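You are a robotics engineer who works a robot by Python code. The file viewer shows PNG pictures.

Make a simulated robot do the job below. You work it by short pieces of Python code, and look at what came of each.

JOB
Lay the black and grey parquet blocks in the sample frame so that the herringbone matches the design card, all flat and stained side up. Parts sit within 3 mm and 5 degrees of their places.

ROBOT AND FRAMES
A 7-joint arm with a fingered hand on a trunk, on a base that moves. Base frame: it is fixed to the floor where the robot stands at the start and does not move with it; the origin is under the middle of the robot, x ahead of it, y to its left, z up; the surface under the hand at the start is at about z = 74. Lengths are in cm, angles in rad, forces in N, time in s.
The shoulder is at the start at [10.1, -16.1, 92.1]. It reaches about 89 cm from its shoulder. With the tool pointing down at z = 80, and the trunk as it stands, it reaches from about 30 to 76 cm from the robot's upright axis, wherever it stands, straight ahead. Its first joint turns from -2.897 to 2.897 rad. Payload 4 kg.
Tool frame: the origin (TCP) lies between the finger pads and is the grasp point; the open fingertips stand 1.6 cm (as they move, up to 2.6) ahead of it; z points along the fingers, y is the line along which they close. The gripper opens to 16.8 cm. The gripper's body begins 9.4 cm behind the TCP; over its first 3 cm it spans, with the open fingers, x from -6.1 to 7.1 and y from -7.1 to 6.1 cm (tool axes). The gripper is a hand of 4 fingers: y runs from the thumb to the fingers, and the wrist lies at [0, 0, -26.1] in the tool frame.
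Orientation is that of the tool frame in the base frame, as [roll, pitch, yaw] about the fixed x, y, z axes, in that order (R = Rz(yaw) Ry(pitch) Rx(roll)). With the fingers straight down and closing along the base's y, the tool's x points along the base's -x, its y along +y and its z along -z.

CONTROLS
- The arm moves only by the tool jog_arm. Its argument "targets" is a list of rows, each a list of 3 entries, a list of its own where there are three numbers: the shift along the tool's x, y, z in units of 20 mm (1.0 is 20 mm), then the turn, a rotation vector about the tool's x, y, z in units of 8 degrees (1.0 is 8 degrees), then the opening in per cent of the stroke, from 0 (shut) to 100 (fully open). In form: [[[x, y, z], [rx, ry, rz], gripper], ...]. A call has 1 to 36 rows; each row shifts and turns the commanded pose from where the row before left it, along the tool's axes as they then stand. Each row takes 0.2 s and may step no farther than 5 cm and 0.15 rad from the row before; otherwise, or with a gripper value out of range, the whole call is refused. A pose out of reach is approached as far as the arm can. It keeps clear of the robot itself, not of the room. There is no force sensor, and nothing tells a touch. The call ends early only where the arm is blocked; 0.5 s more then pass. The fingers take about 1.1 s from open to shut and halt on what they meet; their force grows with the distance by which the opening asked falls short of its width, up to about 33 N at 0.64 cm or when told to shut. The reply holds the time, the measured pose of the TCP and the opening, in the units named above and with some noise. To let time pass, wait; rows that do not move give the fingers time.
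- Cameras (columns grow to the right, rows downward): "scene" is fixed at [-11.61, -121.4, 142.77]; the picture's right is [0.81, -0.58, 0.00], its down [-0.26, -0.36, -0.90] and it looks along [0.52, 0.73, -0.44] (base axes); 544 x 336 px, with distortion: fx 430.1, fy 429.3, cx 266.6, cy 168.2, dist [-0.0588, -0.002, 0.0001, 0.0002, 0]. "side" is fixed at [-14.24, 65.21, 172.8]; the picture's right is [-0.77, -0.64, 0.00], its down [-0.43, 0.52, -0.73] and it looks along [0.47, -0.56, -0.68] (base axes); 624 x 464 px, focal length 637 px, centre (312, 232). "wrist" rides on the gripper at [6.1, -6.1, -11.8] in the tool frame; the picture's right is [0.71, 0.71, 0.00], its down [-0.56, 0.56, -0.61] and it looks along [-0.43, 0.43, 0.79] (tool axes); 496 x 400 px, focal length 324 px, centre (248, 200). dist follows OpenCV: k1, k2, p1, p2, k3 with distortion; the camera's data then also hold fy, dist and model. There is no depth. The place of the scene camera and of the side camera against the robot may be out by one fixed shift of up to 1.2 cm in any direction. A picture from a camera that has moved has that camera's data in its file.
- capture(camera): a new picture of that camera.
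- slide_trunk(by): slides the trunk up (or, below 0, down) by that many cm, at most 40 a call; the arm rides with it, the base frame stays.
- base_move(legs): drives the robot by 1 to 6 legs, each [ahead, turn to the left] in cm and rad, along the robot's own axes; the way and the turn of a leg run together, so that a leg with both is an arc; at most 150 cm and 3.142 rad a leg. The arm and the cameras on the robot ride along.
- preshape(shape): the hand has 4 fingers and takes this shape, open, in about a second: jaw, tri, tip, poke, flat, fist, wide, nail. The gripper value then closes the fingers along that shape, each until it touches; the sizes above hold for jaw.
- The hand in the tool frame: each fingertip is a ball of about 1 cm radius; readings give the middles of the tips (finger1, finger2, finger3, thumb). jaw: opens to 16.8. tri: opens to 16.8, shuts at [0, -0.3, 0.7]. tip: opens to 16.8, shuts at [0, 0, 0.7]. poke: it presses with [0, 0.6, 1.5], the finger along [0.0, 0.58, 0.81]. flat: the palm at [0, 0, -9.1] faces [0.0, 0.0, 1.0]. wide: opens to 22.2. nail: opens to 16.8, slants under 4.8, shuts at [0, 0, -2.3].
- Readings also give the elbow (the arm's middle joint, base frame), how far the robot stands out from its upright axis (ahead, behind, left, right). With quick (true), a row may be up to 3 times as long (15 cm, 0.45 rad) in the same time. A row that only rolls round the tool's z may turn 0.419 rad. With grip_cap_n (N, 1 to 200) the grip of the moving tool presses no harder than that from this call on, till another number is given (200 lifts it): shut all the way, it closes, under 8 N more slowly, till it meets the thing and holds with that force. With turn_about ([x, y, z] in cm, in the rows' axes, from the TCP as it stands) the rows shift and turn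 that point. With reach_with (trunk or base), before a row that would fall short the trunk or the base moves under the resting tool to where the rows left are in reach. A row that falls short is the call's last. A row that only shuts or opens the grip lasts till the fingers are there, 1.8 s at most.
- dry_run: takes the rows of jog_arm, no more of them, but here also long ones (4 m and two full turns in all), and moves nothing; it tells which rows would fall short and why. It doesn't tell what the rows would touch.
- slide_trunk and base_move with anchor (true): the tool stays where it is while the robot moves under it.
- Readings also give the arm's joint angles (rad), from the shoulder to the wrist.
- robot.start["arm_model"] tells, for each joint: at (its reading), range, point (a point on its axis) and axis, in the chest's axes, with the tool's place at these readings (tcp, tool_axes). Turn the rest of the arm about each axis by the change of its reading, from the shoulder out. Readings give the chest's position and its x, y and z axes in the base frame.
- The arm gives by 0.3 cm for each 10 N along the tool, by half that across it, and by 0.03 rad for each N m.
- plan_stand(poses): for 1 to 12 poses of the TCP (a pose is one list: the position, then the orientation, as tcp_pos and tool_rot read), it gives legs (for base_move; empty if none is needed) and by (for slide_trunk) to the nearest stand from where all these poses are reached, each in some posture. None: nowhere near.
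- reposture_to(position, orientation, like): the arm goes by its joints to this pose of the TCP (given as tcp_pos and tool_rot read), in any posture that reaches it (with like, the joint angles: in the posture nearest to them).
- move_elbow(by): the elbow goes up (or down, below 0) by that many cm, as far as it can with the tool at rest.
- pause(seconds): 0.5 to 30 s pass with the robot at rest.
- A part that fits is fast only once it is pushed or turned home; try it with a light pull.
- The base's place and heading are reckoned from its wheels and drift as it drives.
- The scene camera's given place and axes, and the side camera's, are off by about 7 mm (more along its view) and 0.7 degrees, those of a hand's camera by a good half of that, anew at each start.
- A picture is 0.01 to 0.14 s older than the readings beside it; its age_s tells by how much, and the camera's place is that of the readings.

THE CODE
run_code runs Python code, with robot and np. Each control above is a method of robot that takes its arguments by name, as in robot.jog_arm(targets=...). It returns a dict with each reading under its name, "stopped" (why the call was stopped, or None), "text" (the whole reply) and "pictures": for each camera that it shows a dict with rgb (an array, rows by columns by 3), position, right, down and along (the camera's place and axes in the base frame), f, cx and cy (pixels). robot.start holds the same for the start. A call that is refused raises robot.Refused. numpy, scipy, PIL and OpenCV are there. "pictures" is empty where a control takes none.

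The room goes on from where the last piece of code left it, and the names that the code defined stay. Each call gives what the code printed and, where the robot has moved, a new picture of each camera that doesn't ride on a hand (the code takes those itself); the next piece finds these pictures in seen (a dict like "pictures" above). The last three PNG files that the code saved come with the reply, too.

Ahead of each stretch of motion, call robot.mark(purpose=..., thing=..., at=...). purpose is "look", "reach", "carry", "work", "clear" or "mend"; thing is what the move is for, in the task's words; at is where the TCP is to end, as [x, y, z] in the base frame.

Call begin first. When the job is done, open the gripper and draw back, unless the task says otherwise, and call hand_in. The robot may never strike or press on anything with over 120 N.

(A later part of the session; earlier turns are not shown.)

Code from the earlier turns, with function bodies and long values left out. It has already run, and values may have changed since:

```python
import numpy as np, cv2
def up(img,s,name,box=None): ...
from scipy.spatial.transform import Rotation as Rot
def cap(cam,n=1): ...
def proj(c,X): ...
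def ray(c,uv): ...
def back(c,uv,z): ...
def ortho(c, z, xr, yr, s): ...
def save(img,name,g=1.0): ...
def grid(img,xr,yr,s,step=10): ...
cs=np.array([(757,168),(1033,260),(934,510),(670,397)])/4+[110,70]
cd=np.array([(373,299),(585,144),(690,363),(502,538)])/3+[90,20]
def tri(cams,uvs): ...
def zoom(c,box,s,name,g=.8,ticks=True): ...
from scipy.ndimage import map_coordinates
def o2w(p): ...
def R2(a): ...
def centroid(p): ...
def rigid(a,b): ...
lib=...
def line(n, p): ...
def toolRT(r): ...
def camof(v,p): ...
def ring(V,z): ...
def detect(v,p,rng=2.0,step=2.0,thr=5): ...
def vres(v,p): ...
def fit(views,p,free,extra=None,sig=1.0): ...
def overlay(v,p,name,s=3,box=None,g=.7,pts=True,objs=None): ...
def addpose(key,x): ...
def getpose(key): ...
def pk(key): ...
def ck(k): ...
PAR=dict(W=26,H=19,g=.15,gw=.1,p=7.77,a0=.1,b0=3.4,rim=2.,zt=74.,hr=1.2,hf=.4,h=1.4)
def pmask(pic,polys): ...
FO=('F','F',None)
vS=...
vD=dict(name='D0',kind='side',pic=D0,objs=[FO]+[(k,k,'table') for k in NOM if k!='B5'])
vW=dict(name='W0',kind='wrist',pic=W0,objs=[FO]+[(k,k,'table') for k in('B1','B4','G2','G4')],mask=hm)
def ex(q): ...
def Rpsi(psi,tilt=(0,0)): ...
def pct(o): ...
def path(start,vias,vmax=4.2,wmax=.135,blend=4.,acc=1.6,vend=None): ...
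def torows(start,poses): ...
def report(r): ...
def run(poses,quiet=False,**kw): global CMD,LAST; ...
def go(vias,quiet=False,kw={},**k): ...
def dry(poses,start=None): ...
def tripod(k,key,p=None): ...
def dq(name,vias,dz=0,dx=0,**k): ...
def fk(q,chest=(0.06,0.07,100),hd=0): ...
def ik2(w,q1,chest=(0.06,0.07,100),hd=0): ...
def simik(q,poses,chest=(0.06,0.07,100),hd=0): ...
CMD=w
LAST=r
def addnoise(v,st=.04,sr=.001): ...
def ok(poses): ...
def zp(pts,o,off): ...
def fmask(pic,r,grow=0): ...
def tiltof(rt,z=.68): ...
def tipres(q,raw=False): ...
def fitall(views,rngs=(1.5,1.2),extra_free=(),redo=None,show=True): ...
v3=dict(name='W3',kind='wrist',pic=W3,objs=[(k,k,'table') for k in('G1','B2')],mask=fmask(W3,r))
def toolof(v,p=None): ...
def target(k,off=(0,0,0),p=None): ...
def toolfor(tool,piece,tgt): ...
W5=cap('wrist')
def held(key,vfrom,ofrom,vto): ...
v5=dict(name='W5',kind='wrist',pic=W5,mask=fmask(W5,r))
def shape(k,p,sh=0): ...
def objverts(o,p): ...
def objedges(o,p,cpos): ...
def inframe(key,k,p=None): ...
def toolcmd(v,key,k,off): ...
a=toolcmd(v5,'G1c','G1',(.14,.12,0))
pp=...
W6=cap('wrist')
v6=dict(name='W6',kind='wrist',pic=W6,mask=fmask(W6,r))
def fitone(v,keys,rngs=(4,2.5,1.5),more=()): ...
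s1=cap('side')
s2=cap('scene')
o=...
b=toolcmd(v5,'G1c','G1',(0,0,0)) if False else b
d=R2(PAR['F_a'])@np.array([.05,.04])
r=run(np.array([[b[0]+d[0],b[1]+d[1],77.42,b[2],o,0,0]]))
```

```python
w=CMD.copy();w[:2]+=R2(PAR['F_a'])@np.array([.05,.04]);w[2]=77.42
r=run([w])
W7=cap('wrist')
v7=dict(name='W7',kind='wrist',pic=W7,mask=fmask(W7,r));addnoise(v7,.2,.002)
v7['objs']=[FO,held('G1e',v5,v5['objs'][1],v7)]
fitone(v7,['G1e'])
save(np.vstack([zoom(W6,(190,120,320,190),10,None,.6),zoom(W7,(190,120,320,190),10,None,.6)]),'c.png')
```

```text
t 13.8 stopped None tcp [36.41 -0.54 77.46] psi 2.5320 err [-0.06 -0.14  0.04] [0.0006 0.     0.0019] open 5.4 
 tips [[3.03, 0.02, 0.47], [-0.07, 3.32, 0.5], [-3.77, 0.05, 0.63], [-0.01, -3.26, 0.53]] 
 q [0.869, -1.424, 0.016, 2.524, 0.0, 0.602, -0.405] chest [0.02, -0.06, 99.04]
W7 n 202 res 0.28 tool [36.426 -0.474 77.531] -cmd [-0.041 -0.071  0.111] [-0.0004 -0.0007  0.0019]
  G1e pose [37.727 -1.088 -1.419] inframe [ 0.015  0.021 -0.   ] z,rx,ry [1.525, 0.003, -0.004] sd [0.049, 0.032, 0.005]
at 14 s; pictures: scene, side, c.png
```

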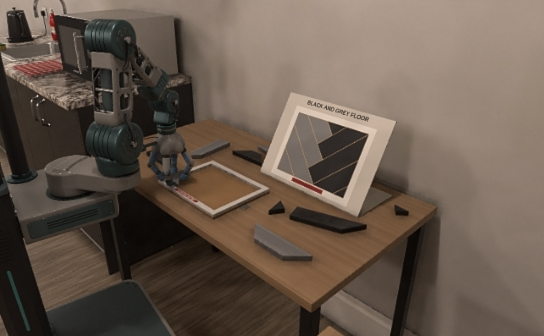

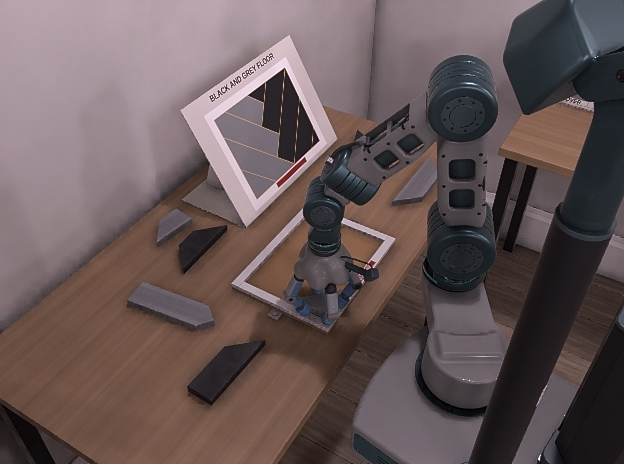

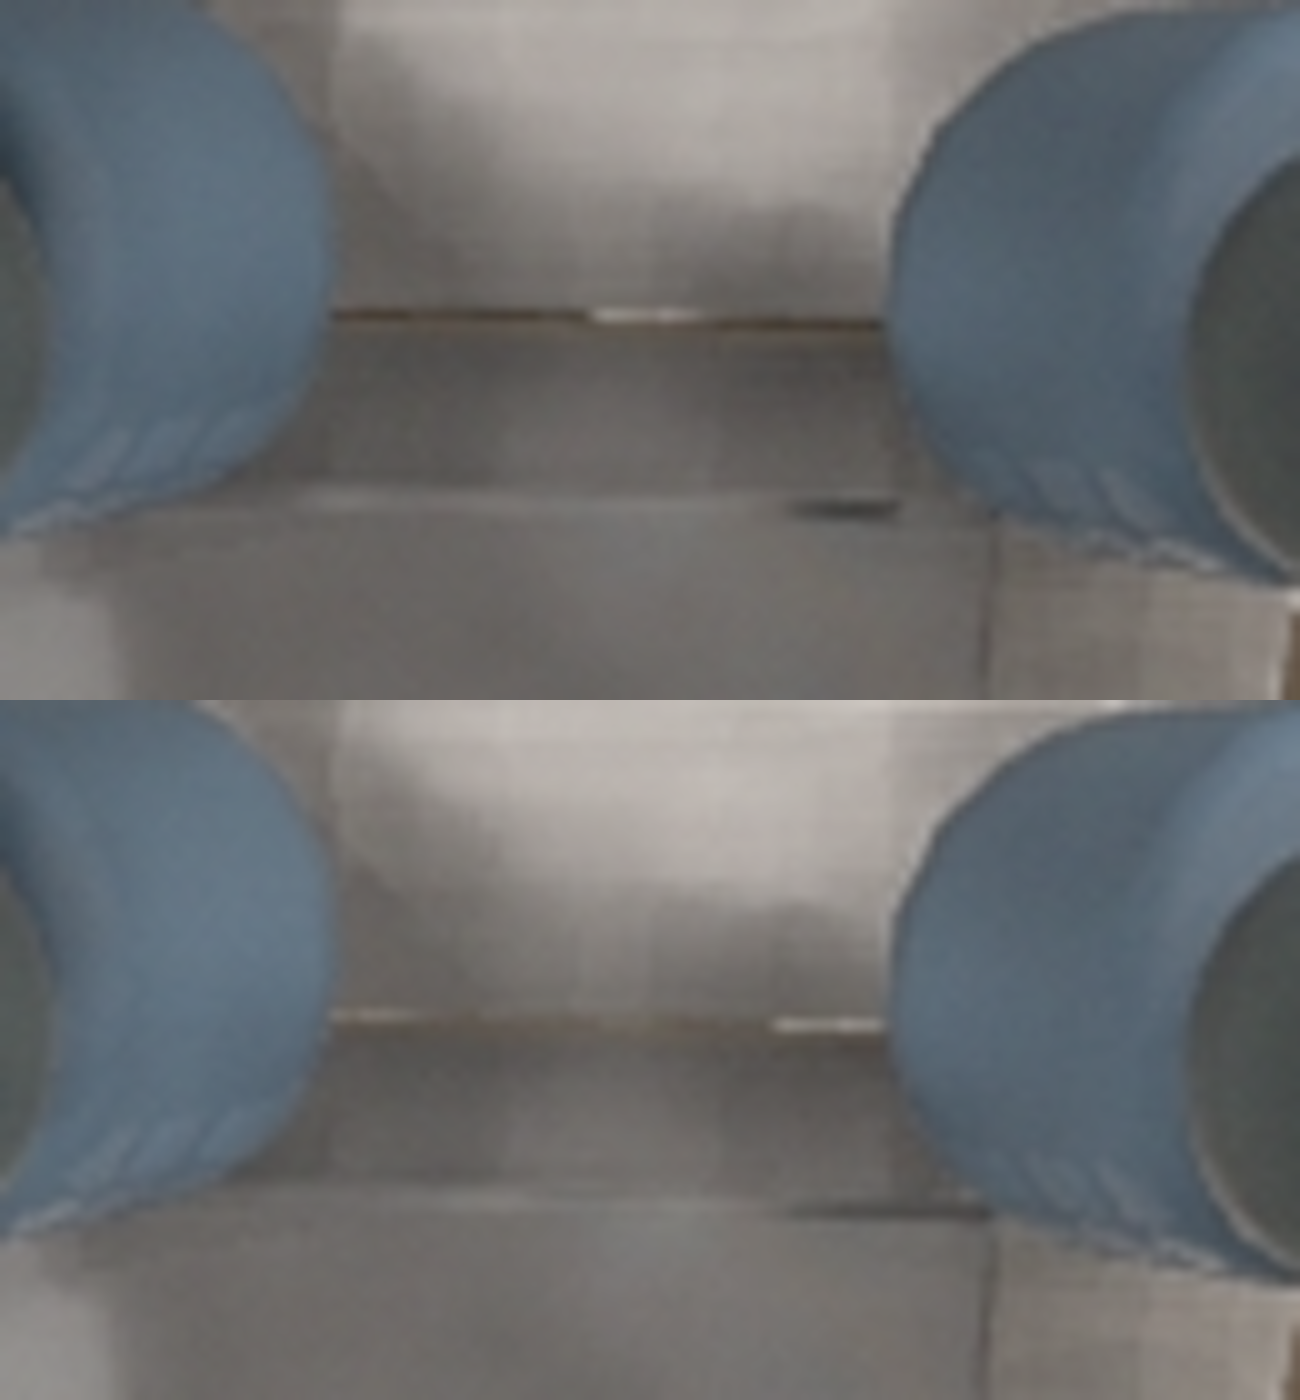

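```python
cS,cD,cW=camof(vS,PAR),camof(vD,PAR),camof(vW,PAR)
Cc=np.array([tri([cS,cD],[a_,b_])[0] for a_,b_ in zip(cs,cd)]);print(Cc.round(2),[np.linalg.norm(Cc[i]-Cc[(i+1)%4]).round(2) for i in range(4)])
eu=(Cc[1]-Cc[0]+Cc[2]-Cc[3]);eu[2]=0;eu/=np.linalg.norm(eu);ev=(Cc[0]-Cc[3]+Cc[1]-Cc[2]);ev-=eu*(ev@eu);ev/=np.linalg.norm(ev);C0=Cc.mean(0);print(eu,ev,C0)
def cardimg(c,s=40):
    us=(np.arange(int(36*s))+.5)/s-18;vs=14-(np.arange(int(28*s))+.5)/s
    U,V=np.meshgrid(us,vs);uv=proj(c,C0+U[...,None]*eu+V[...,None]*ev).astype(np.float32)
    return cv2.remap(c['rgb'].astype(np.float32),uv[...,0]-.5,uv[...,1]-.5,cv2.INTER_CUBIC)
def prof(c,A,B,w=1.0):
    A=np.array(A,float);B=np.array(B,float);d=(B-A)/np.linalg.norm(B-A);n=np.array([d[1],-d[0]]);ts=np.arange(-w,w+.001,.025)
    Pp=A+np.linspace(0,1,80)[:,None,None]*(B-A)+ts[None,:,None]*n;uv=proj(c,C0+Pp[...,:1]*eu+Pp[...,1:]*ev)-.5
    return ts,np.stack([map_coordinates(c['rgb'][...,ch],[uv[...,1],uv[...,0]],order=1).mean(0) for ch in range(3)],-1),n,(A+B)/2
save(cardimg(cD),'a.png',.8)
for c in(cD,cS):
    out={}
    for nm,A,B in(('Lf',(-14.1,-8),(-14.1,8)),('Rt',(14.1,-5),(14.1,8)),('B',(-12,-10.4),(-5,-10.4)),('B2',(5,-10.4),(9,-10.4)),('T',(-12,10.4),(-3,10.4)),('T2',(7,10.4),(12,10.4))):
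        ts,pf,n,m=prof(c,A,B);g=pf.mean(1);a_,b_=g[:12].mean(),g[-12:].mean();t_=ts[-1]-np.trapezoid((g-a_)/(b_-a_),ts);out[nm]=(m+t_*n).round(2)
    print(out)
    out={}
    for nm,A,B in(('L1',(-13,-3.7),(-7.5,-9.2)),('L2',(-13,4.7),(-4,-4.3)),('L3',(-9,9.1),(-3.5,3.6)),('M2',(4,0.2),(12,8.2)),('M3',(4,-8.2),(12,-.2)),('M4',(11.3,-9.3),(13,-7.6)),('M1',(3.2,7.8),(4.6,9.2))):
        ts,pf,n,m=prof(c,A,B,.9);g=(pf[:,0]-pf[:,2]) if nm[0]=='L' else pf[:,0];g=g-np.r_[g[:5],g[-5:]].mean();w=np.clip(g-.3*g.max(),0,None);t_=(w*ts).sum()/w.sum();q=m+t_*n
        out[nm]=(round(q[0]+q[1] if nm[0]=='L' else q[0]-q[1],2),round(np.trapezoid(g,ts),1),pf[g.argmax()].round(0))
    print(out)
```

```text
[[ 79.09 -14.34  95.28]
 [ 83.02 -42.24  95.01]
 [ 72.85 -43.8   77.24]
 [ 68.87 -15.94  76.96]] [np.float64(28.18), np.float64(20.54), np.float64(28.14), np.float64(21.04)]
[ 0.14057696 -0.99006975  0.        ] [0.49139551 0.06977173 0.86813729] [ 75.95845988 -29.08018813  86.12366222]
{'Lf': array([-14.22,   0.  ]), 'Rt': array([13.99,  1.5 ]), 'B': array([ -8.5 , -10.28]), 'B2': array([  7.  , -10.12]), 'T': array([-7.5 , 10.47]), 'T2': array([ 9.5 , 10.43])}
{'L1': (np.float64(-16.55), np.float64(14.0), array([155., 135., 134.], dtype=float32)), 'L2': (np.float64(-8.17), np.float64(14.4), array([152., 133., 131.], dtype=float32)), 'L3': (np.float64(0.19), np.float64(14.8), array([153., 133., 132.], dtype=float32)), 'M2': (np.float64(3.69), np.float64(38.8), array([122., 106., 101.], dtype=float32)), 'M3': (np.float64(12.18), np.float64(39.9), array([120., 104.,  99.], dtype=float32)), 'M4': (np.float64(20.58), np.float64(53.5), array([141., 123., 116.], dtype=float32)), 'M1': (np.float64(-4.72), np.float64(27.1), array([98., 85., 82.], dtype=float32))}
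{'Lf': array([-14.27,   0.  ]), 'Rt': array([14.14,  1.5 ]), 'B': array([ -8.5 , -10.23]), 'B2': array([  7.  , -10.16]), 'T': array([-7.5 , 10.46]), 'T2': array([ 9.5 , 10.44])}
{'L1': (np.float64(-16.61), np.float64(7.2), array([135., 119., 106.], dtype=float32)), 'L2': (np.float64(-8.19), np.float64(7.5), array([131., 116., 103.], dtype=float32)), 'L3': (np.float64(0.23), np.float64(8.2), array([131., 116., 103.], dtype=float32)), 'M2': (np.float64(3.79), np.float64(24.3), array([90., 78., 68.], dtype=float32)), 'M3': (np.float64(12.17), np.float64(24.6), array([92., 80., 70.], dtype=float32)), 'M4': (np.float64(20.52), np.float64(24.7), array([94., 82., 71.], dtype=float32)), 'M1': (np.float64(-4.58), np.float64(20.4), array([81., 70., 62.], dtype=float32))}
at 14 s; pictures: a.png
```

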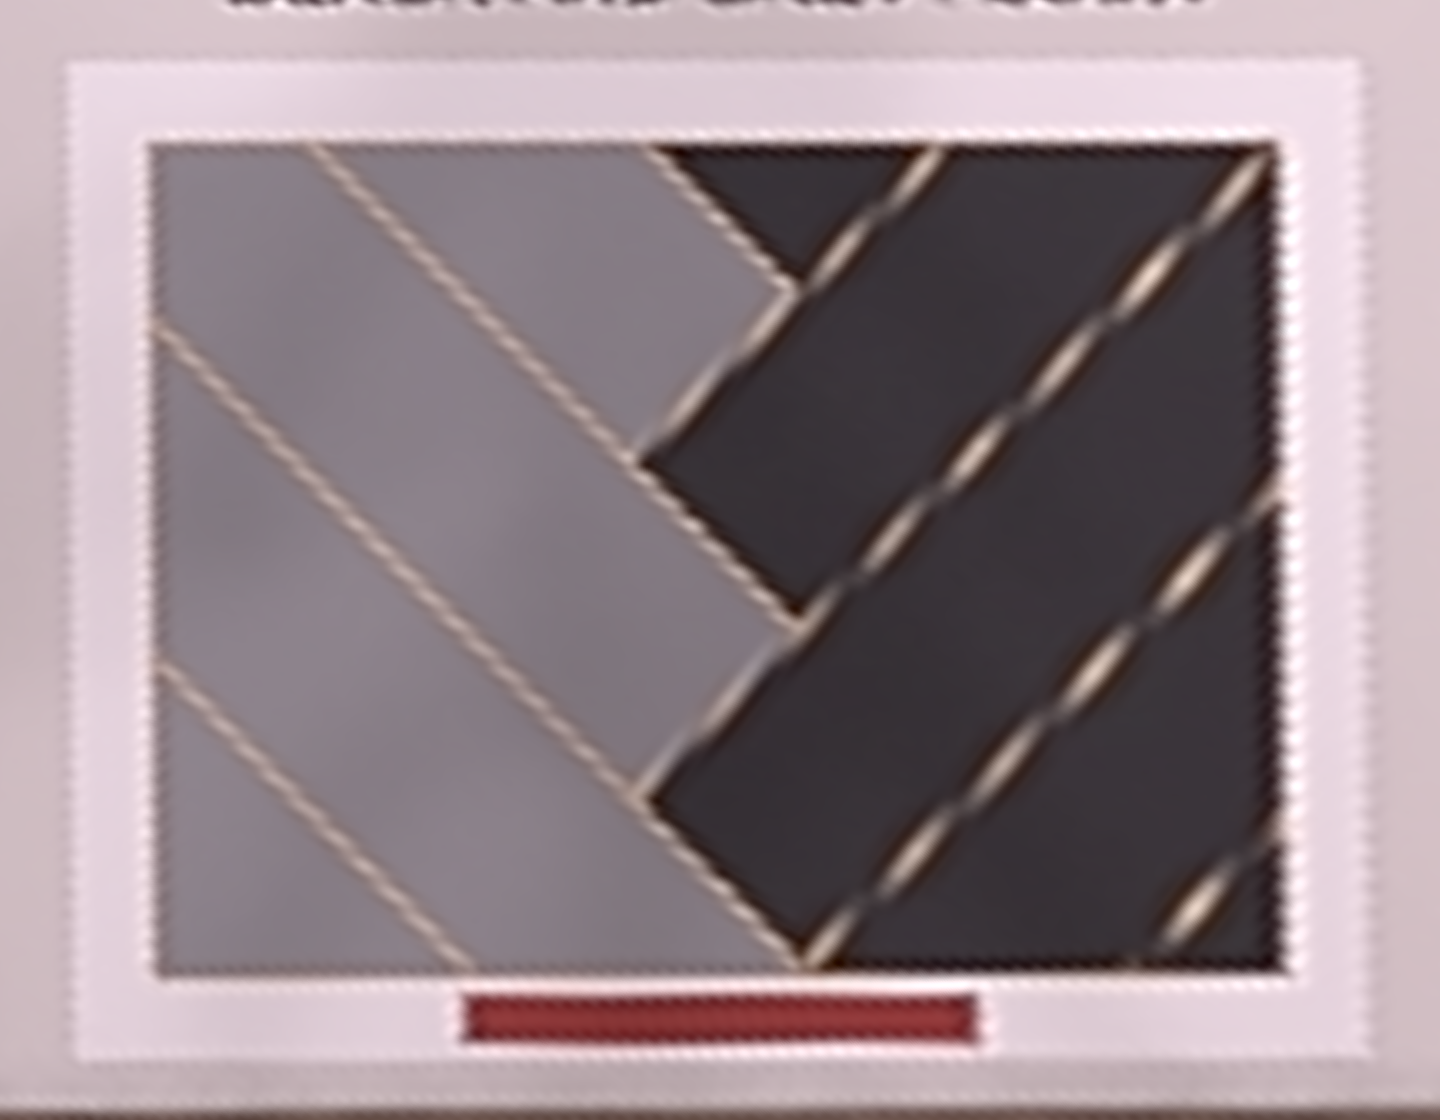

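```python
w=CMD.copy();w[:2]+=R2(PAR['F_a'])@np.array([.09,.1]);w[2]=77.47
run([w],quiet=True)
robot.mark(purpose='clear',thing='grey triangular parquet block',at=[float(w[0]),float(w[1]),77.5])
w2=w.copy();w2[4]=7.4
r=run([w2])
W8=cap('wrist')
v8=dict(name='W8',kind='wrist',pic=W8,mask=fmask(W8,r));addnoise(v8,.15,.002)
addpose('G1f',target('G1',np.array([.1,.1,0])));v8['objs']=[FO,('G1','G1f','frame')]
fitone(v8,['G1f'])
overlay(v8,PAR,'a.png',6,(130,90,370,300))
```

```text
t 15.9 stopped None tcp [36.56 -0.48 77.52] psi 2.5300 err [-0.02 -0.    0.05] [0.0006 0.     0.0039] open 7.46 
 tips [[4.64, -0.01, 0.57], [0.01, 4.57, 0.64], [-4.71, -0.04, 0.76], [0.01, -4.59, 0.64]] 
 q [0.869, -1.421, 0.019, 2.519, 0.0, 0.604, -0.41] chest [0.02, -0.06, 99.05]
W8 n 226 res 0.24 tool [36.569 -0.525 77.583] -cmd [-0.01  -0.048  0.113] [ 0.0004 -0.0004  0.0029]
  G1f pose [38.026 -1.221 -1.413] inframe [0.192 0.297 0.005] z,rx,ry [0, 0, 0] sd [0.037, 0.021, 0.004]
at 16 s; pictures: scene, side, a.png
```

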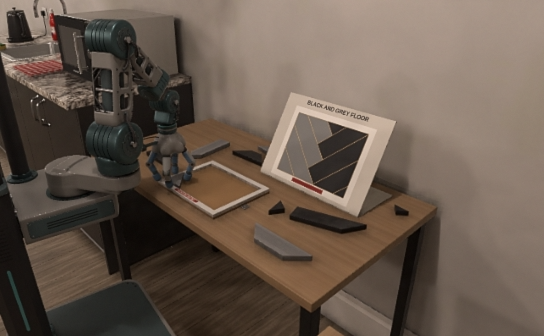

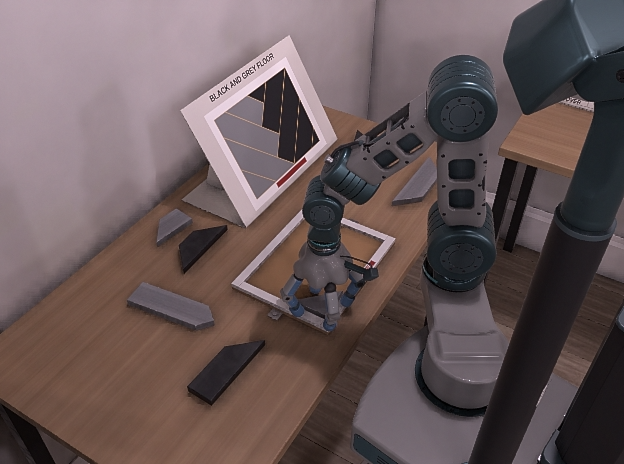

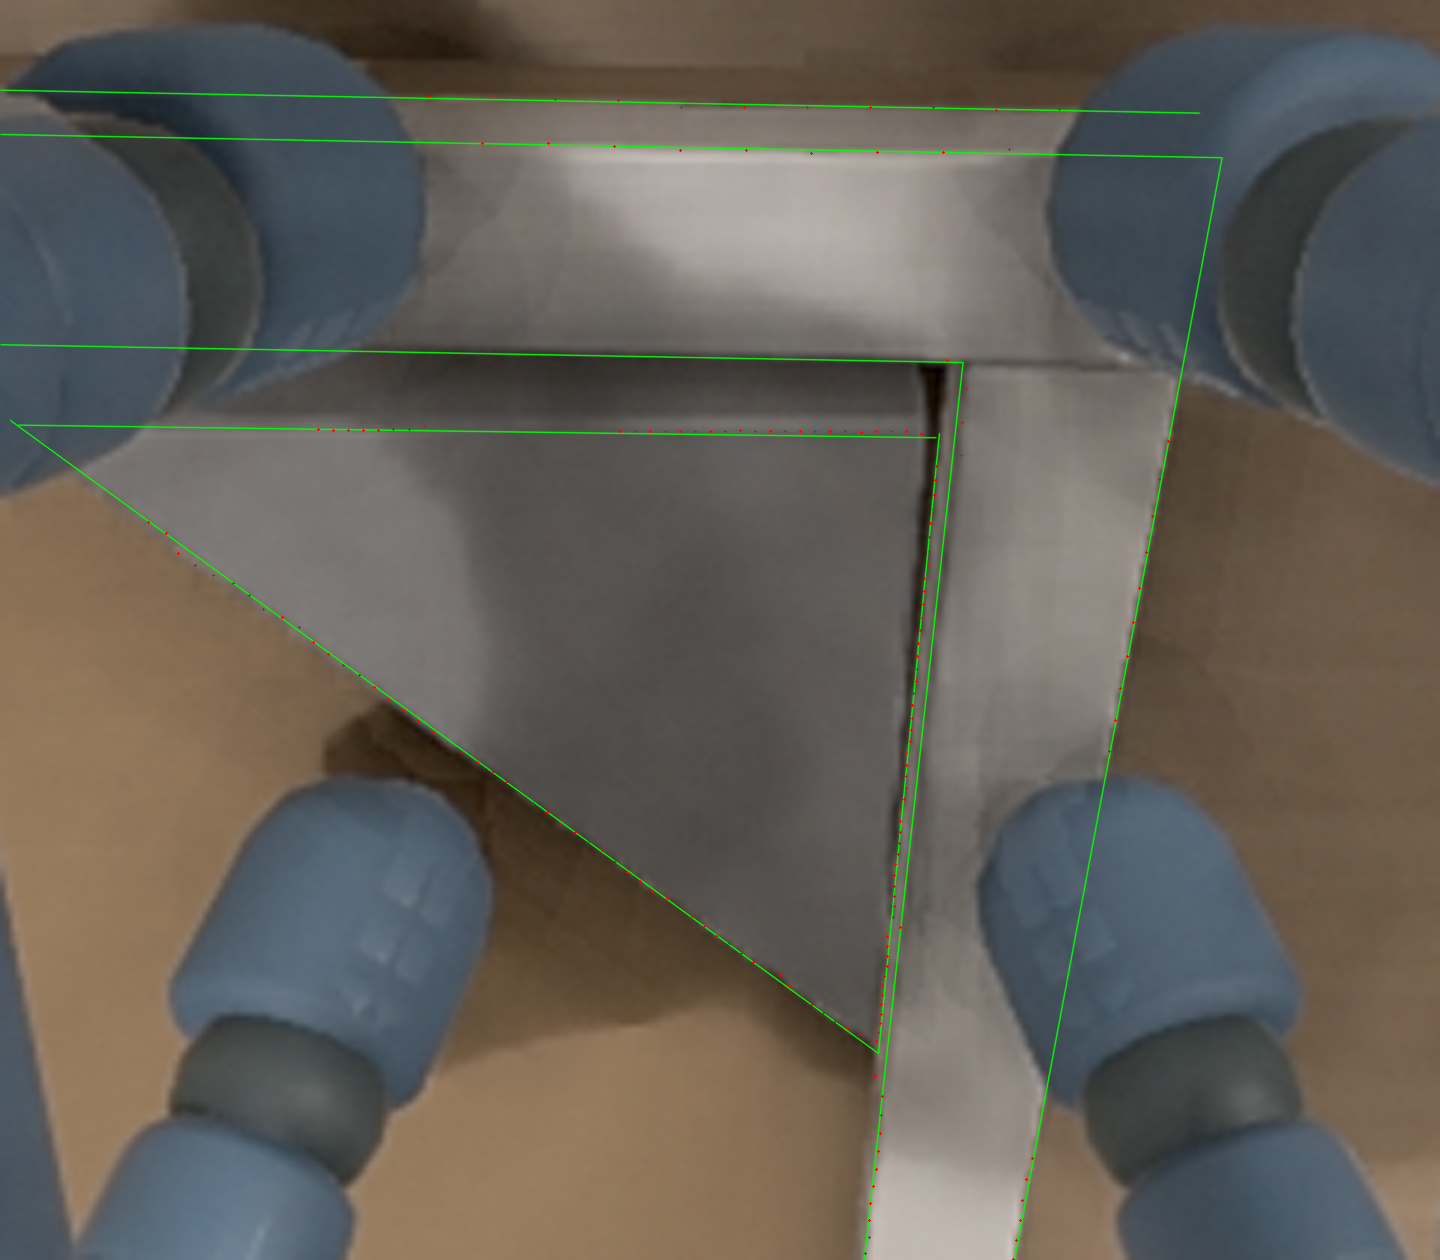

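```python
w=CMD.copy();e=np.array([np.cos(w[3]),np.sin(w[3])])
robot.mark(purpose='work',thing='grey triangular parquet block',at=[float(w[0]+.95*e[0]),float(w[1]+.95*e[1]),77.5])
pp=[w+np.r_[e*s,0,0,0,0,0] for s in(.3,.6,.82,.95)]
r=run(pp)
W9=cap('wrist')
v9=dict(name='W9',kind='wrist',pic=W9,mask=fmask(W9,r));addnoise(v9,.15,.002)
addpose('G1g',target('G1',np.array([0,0,0])));v9['objs']=[FO,('G1','G1g','frame')]
fitone(v9,['G1g'])
overlay(v9,PAR,'a.png',6,(130,90,370,300));zoom(W9,(130,90,370,300),6,'b.png',.6)
```

```text
t 17.3 stopped None tcp [3.585e+01 6.000e-02 7.740e+01] psi 2.5300 err [ 0.05 -0.01 -0.07] [ 0.0006 -0.002   0.0039] open 7.49 
 tips [[4.64, -0.01, 0.57], [0.01, 4.57, 0.64], [-4.71, -0.04, 0.76], [0.01, -4.59, 0.64]] 
 q [0.923, -1.518, 0.021, 2.496, 0.002, 0.623, -0.367] chest [0.01, 0.07, 98.49]
W9 n 198 res 0.25 tool [3.5776e+01 7.5000e-02 7.7516e+01] -cmd [-0.024  0.01   0.046] [-0.0002 -0.0029  0.0018]
  G1g pose [37.86  -1.021 -1.423] inframe [-0.031  0.163 -0.005] z,rx,ry [0, 0, 0] sd [0.046, 0.02, 0.004]
at 17 s; pictures: scene, side, a.png, b.png
```

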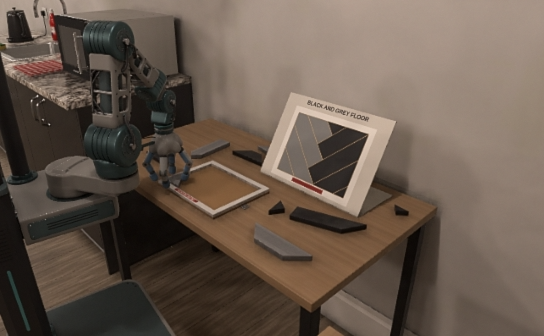

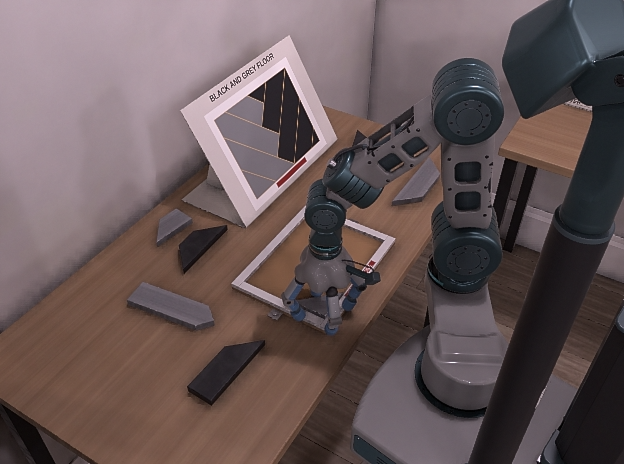

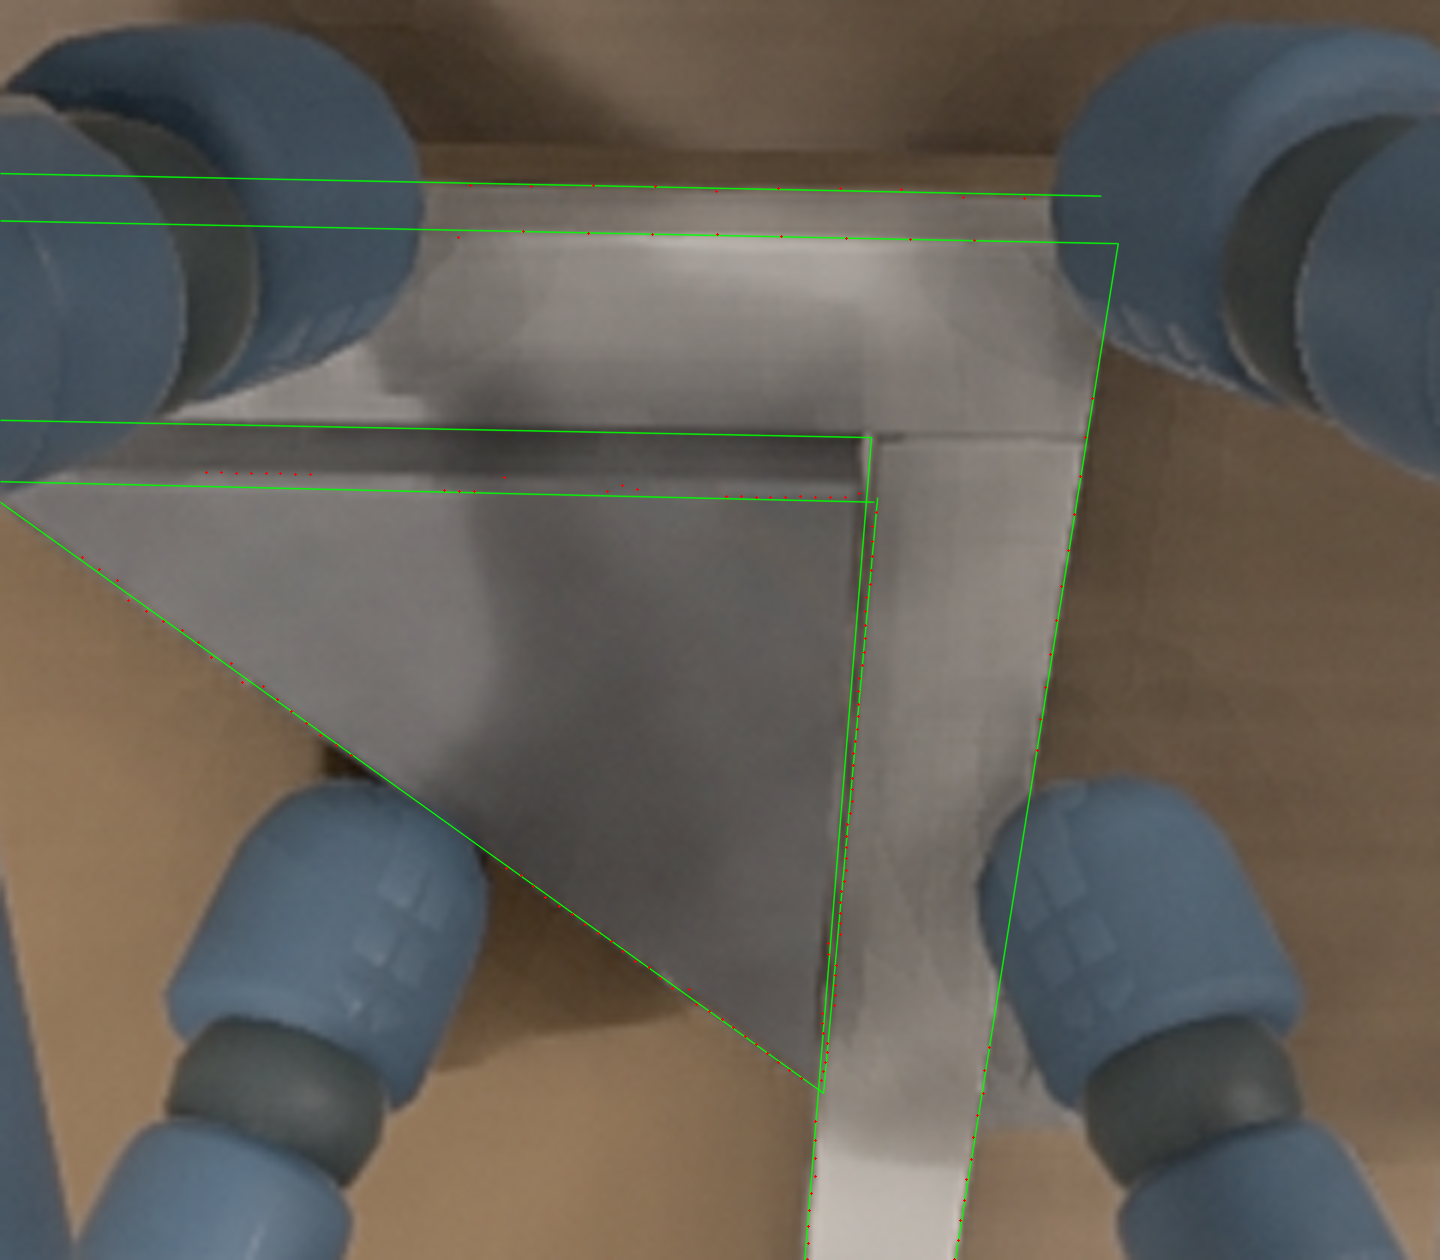

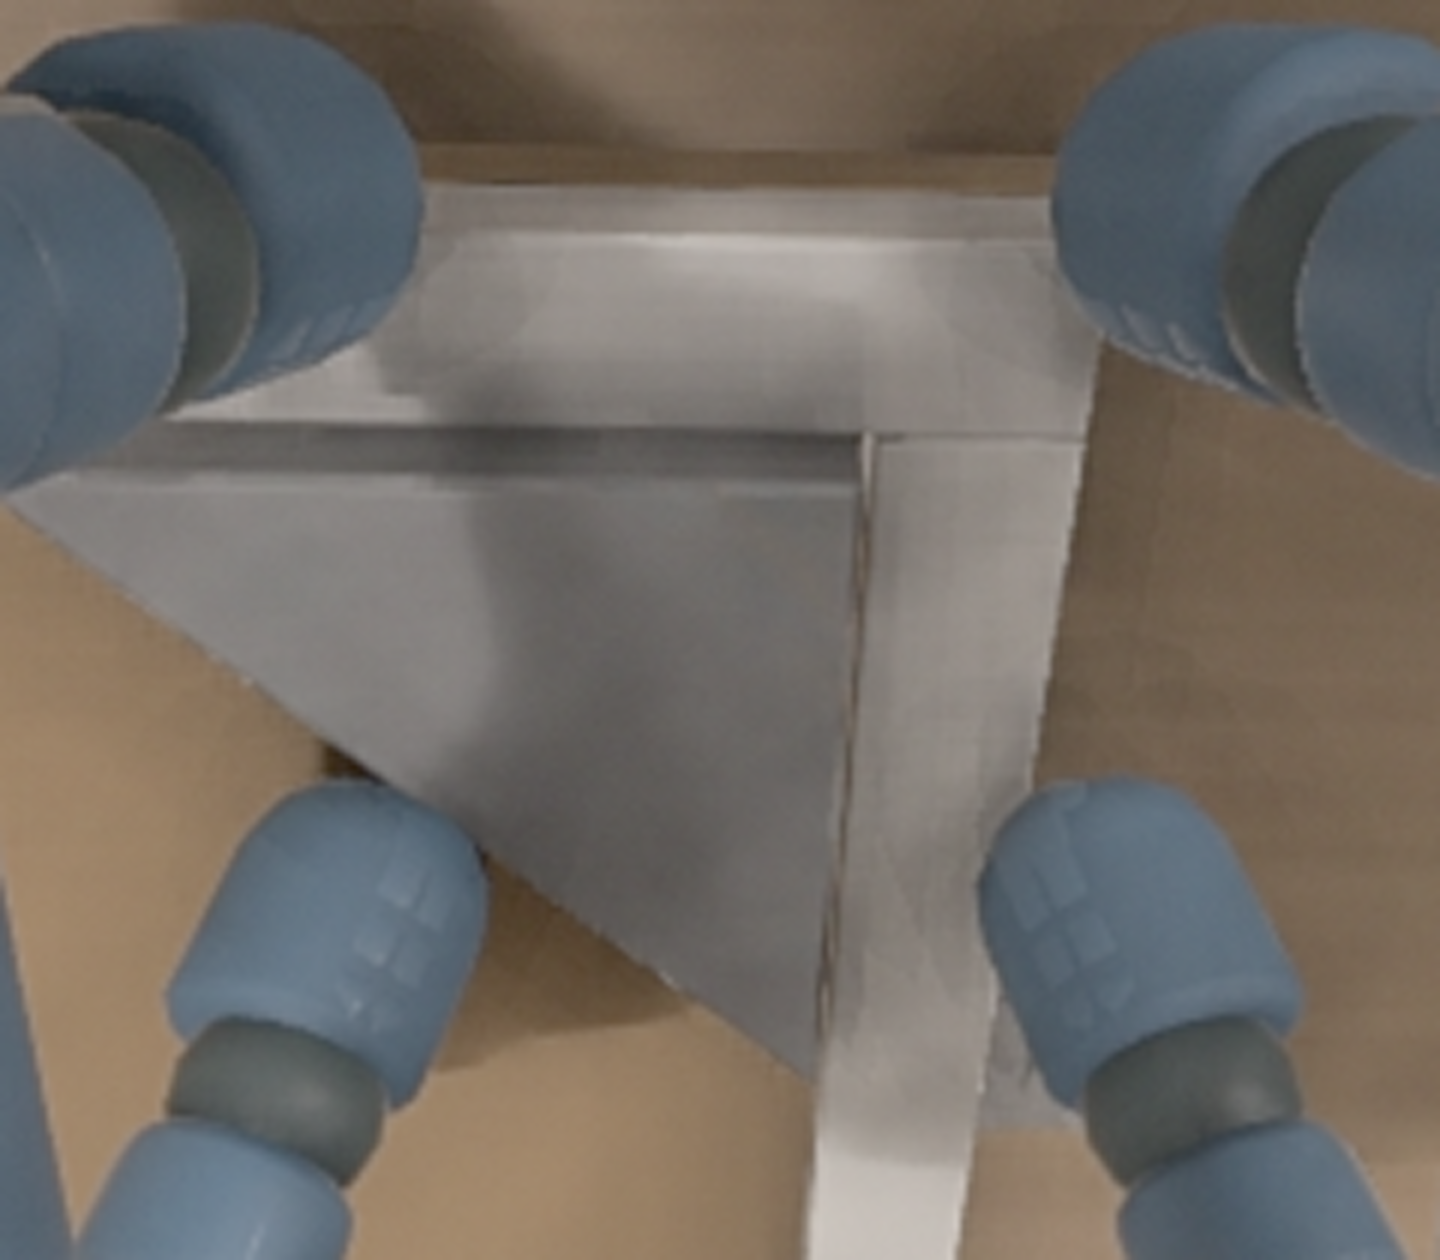

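```python
src=lib[lib.index('def detect'):lib.index('def vres')].replace("{'sil':1,'top':.7,'bot':.6,'ver':.8}","{'sil':1,'top':.8,'bot':.5,'ver':.8,'mid':.3 if c['position'][2]<100 else .6}")
src=src.replace("    for oi,o in enumerate(v['objs']):\n        X,E=objedges","""    segs=[]
    for oi,o in enumerate(v['objs']):
        X,E=objedges(o,p,c['position'])
        for a,b,ty in E:
            A,B=clipz(c,X[a],X[b])
            if A is not None: segs.append((oi,*proj(c,A),*proj(c,B)))
    segs=np.array(segs)
    for oi,o in enumerate(v['objs']):\n        X,E=objedges""")
src=src.replace("        if ((X-c['position'])@c['along']).min()<1: continue\n        for a,b,ty in E:","        for a,b,ty in E:")
src=src.replace("A,B=proj(c,X[a]),proj(c,X[b]);L=","XA,XB=clipz(c,X[a],X[b])\n            if XA is None:continue\n            A,B=proj(c,XA),proj(c,XB);L=")
src=src.replace("min(60,int(L/step))","min(v.get('nmax',60),int(L/step))").replace("U=proj(c,X[a]+s[:,None]*(X[b]-X[a]))","U=proj(c,XA+s[:,None]*(XB-XA)) if 'dist' in c else A+s[:,None]*(B-A)")
src=src.replace("            if not len(U):continue\n","""            so=segs[segs[:,0]!=oi]
            if len(U) and len(so) and v.get('sep',0):
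                dd=so[:,3:5]-so[:,1:3];tt_=np.clip((((U[:,None]-so[:,1:3])*dd).sum(-1))/((dd*dd).sum(-1)+1e-9),0,1)
                U=U[np.linalg.norm(U[:,None]-so[:,1:3]-tt_[...,None]*dd,axis=-1).min(1)>v['sep']]
            if not len(U):continue\n""")
def clipz(c,A,B,z=3):
    a,b=(A-c['position'])@c['along'],(B-c['position'])@c['along']
    if a<z and b<z:return None,None
    if a<z:A=A+(B-A)*(z-a)/(b-a)
    elif b<z:B=B+(A-B)*(z-b)/(a-b)
    return A,B
exec(src)
exec(lib[lib.index('def overlay'):lib.index('def addpose')].replace("        if ((X-c['position'])@c['along']).min()<1: continue\n        U=((proj(c,X)-o0)*s-.5)*16\n        for a,b,ty in E:cv2.line(im,tuple(map(int,U[a])),tuple(map(int,U[b])),(0,255,0),1,cv2.LINE_AA,4)",
"        for a,b,ty in E:\n            A,B=clipz(c,X[a],X[b])\n            if A is None:continue\n            U=((proj(c,np.array([A,B]))-o0)*s-.5)*16;cv2.line(im,tuple(map(int,U[0])),tuple(map(int,U[1])),(0,255,0),1,cv2.LINE_AA,4)"))
NV=[9]
def view(objs=None,st=.15,sr=.002):
    NV[0]+=1;W=cap('wrist');v=dict(name='W%d'%NV[0],kind='wrist',pic=W,mask=fmask(W,LAST),sep=4.5,nmax=200,objs=objs or [FO],cmd=CMD.copy(),rd={k:x for k,x in LAST.items() if k!='pictures'});addnoise(v,st,sr);ALL[v['name']]=v;return v
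ALL={}
w=CMD.copy()
r=run([w+np.r_[e*s,0,0,0,0,0] for s in(.17,.3)])
addpose('G1g',target('G1',np.array([0,0,0])))
v10=view([FO,('G1','G1g','frame')]);fitone(v10,['G1g'],(3,2,1.5))
overlay(v10,PAR,'a.png',6,(130,90,370,300));zoom(v10['pic'],(130,90,370,300),6,'b.png',.6)
```

```text
t 17.8 stopped None tcp [35.59  0.18 77.52] psi 2.5310 err [ 0.04 -0.06  0.05] [ 0.0006 -0.004   0.0029] open 7.52 
 tips [[4.64, -0.01, 0.57], [0.01, 4.57, 0.64], [-4.83, -0.02, 0.72], [0.01, -4.59, 0.64]] 
 q [0.92, -1.525, 0.019, 2.501, 0.003, 0.621, -0.358] chest [0.01, 0.07, 98.5]
W10 n 294 res 0.14 tool [35.618  0.195 77.54 ] -cmd [ 0.064 -0.041  0.07 ] [ 0.0001 -0.0031  0.0033]
  G1g pose [37.726 -1.172 -1.423] inframe [ 0.098  0.008 -0.005] z,rx,ry [0, 0, 0] sd [0.033, 0.051, 0.005]
at 18 s; pictures: scene, side, a.png, b.png
```

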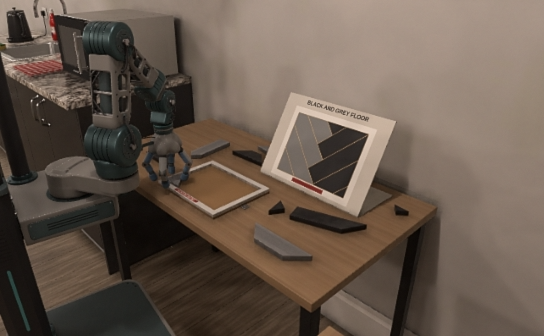

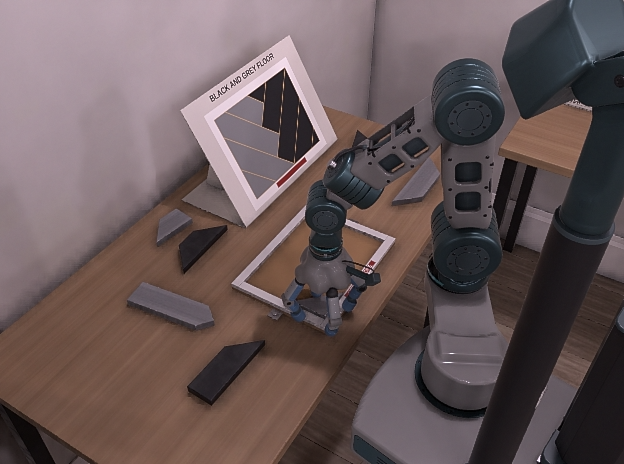

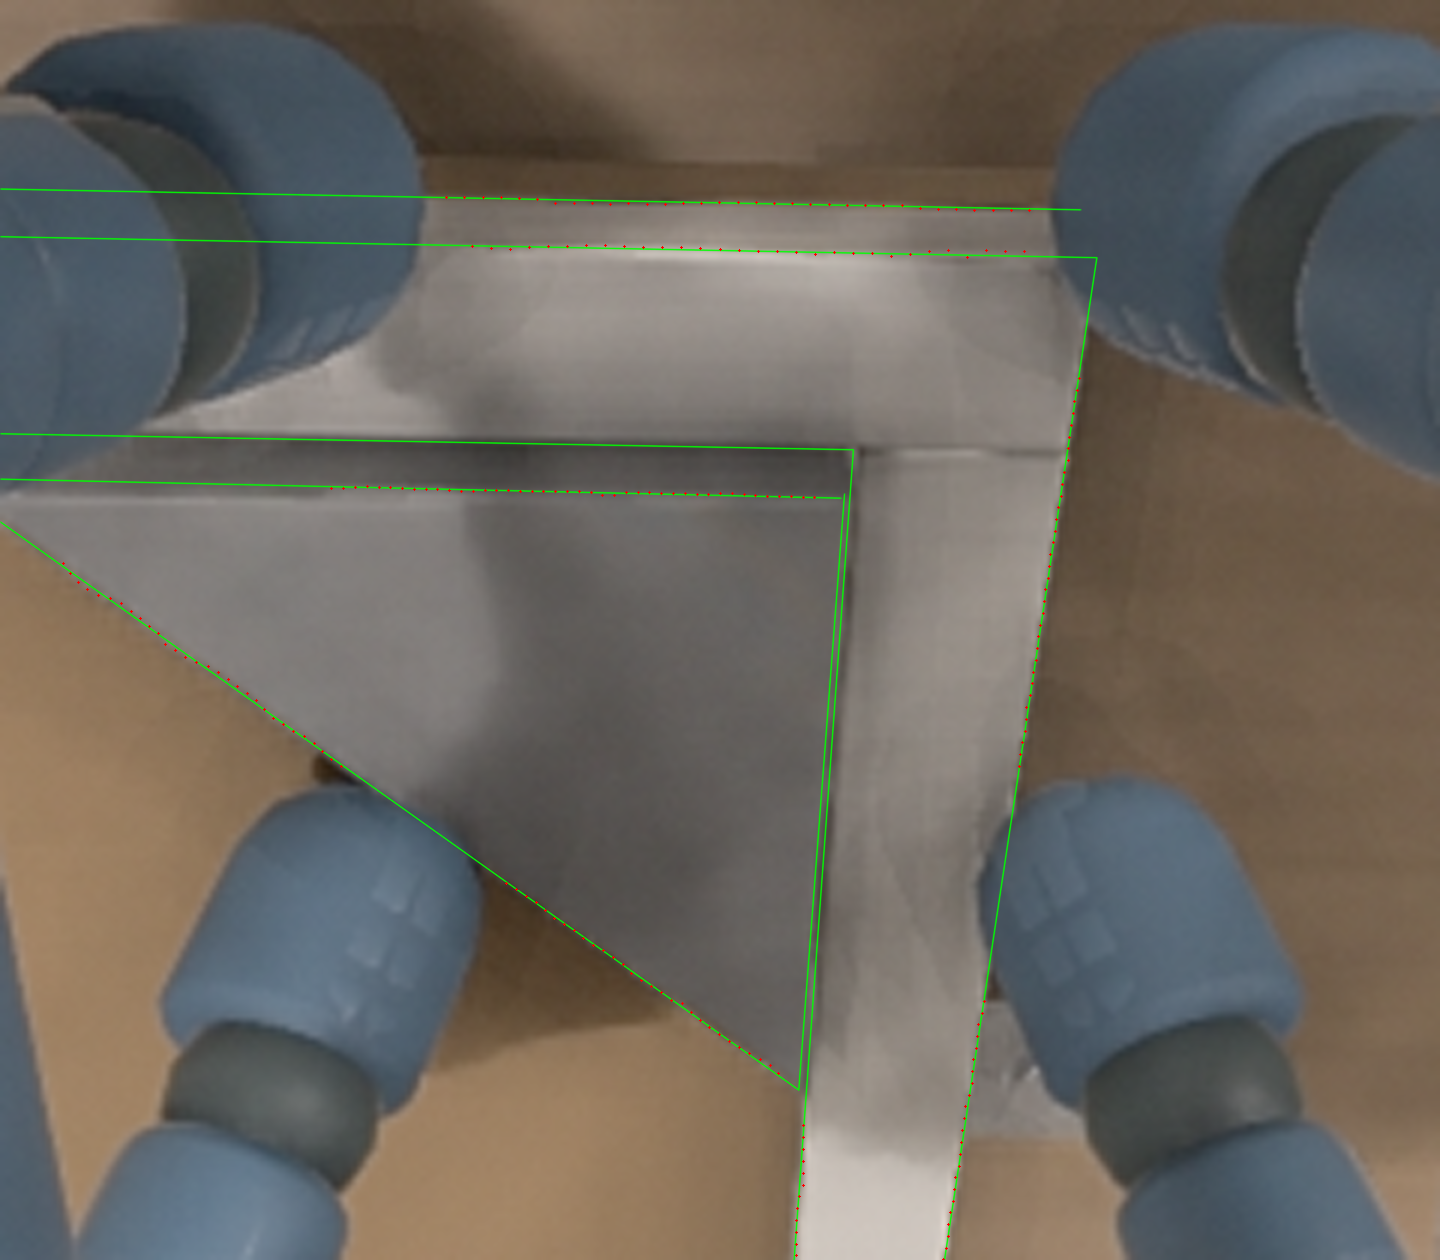

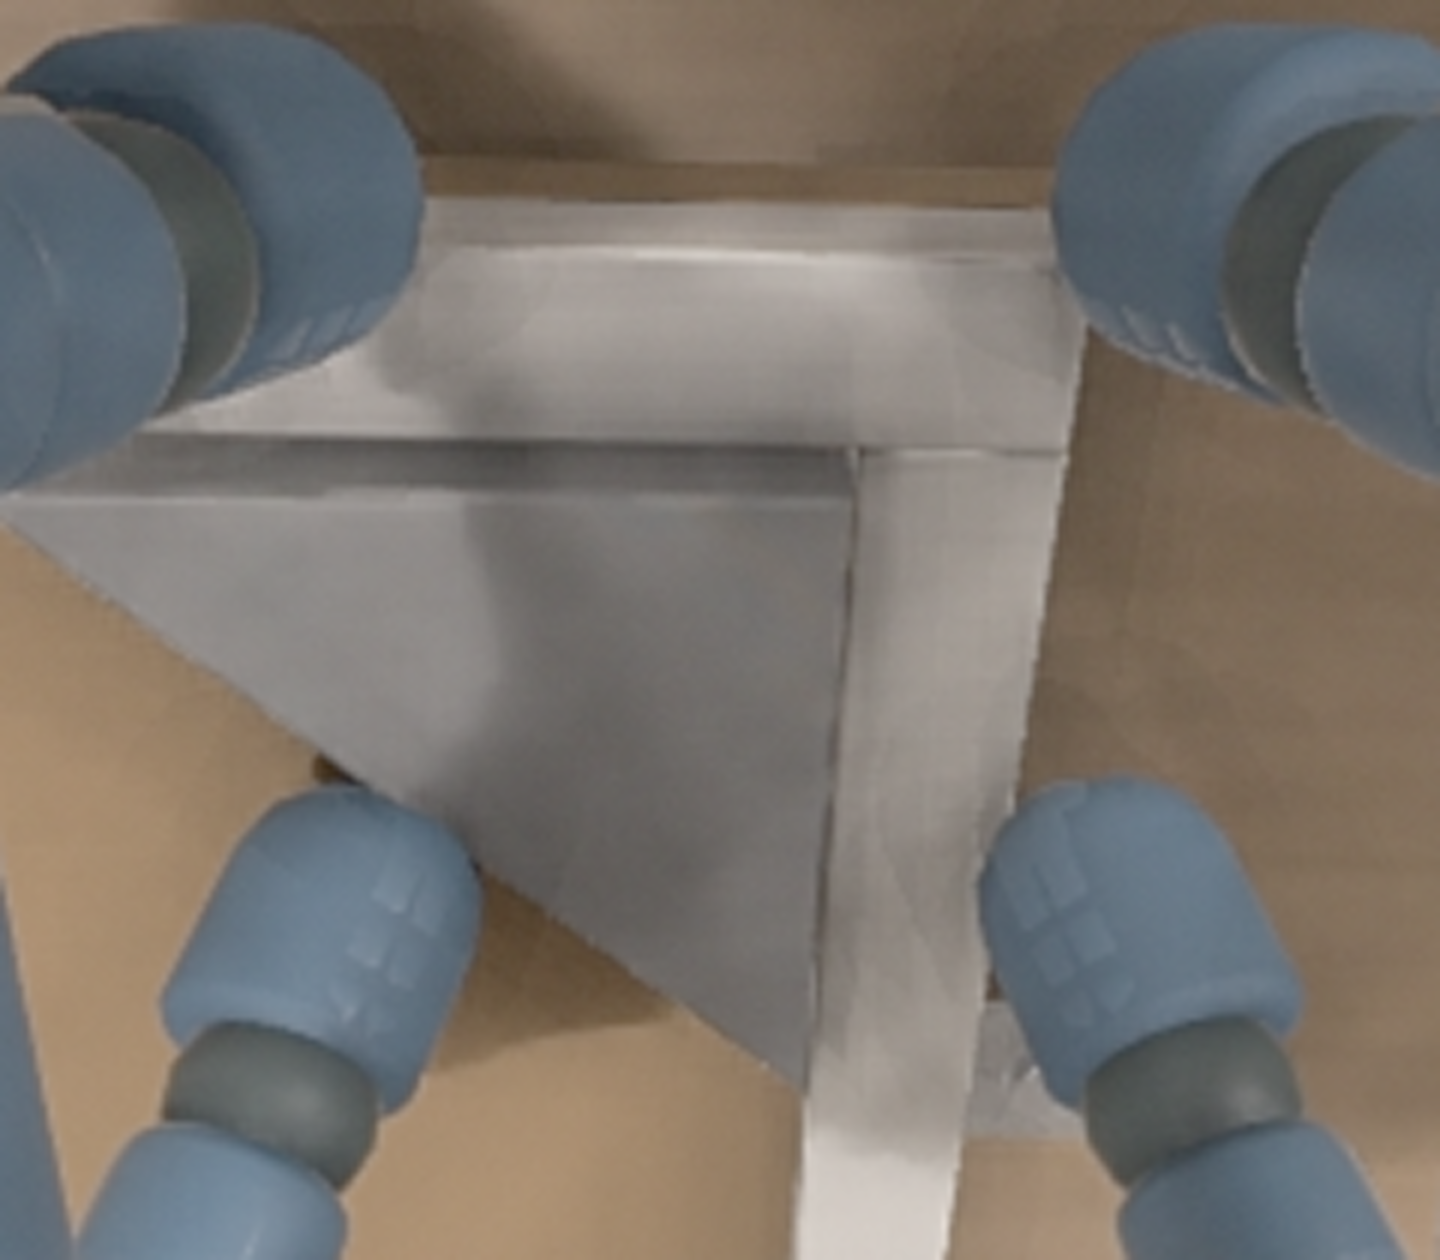

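```python
c,ap,rr=tripod('G2','G2');ps=ap+2*np.pi-np.pi/2;print(c,ps,rr)
robot.mark(purpose='reach',thing='long grey trapezoid parquet block',at=[float(c[0]),float(c[1]),76.05])
w=CMD.copy()
pp=path(CMD,[(w[0]-.9*e[0],w[1]-.9*e[1],79.6,w[3],7.4),(44,-14,82,2.3,10),(c[0],c[1],80.5,ps,15)],blend=[1.2,12]);assert ok(pp)
r=run(pp)
v11=view([FO,('G2','G2','table'),('B1','B1','table'),('B3','B3','table')])
overlay(v11,PAR,'a.png',3)
```

```text
[ 41.194504   -48.69250385] 1.7107841630635212 6.608182432409759
t 21.3 stopped None tcp [ 41.06 -48.57  80.46] psi 1.7100 err [-0.13  0.12 -0.04] [-0.0016  0.002   0.0008] open 14.98 
 tips [[8.4, 0.01, 0.68], [-0.06, 8.52, 0.7], [-8.4, -0.03, 0.68], [0.01, -8.42, 0.55]] 
 q [1.349, -0.546, 0.646, 1.461, -0.007, 1.037, -0.935] chest [0.04, -0.09, 99.35]
at 21 s; pictures: scene, side, a.png
```

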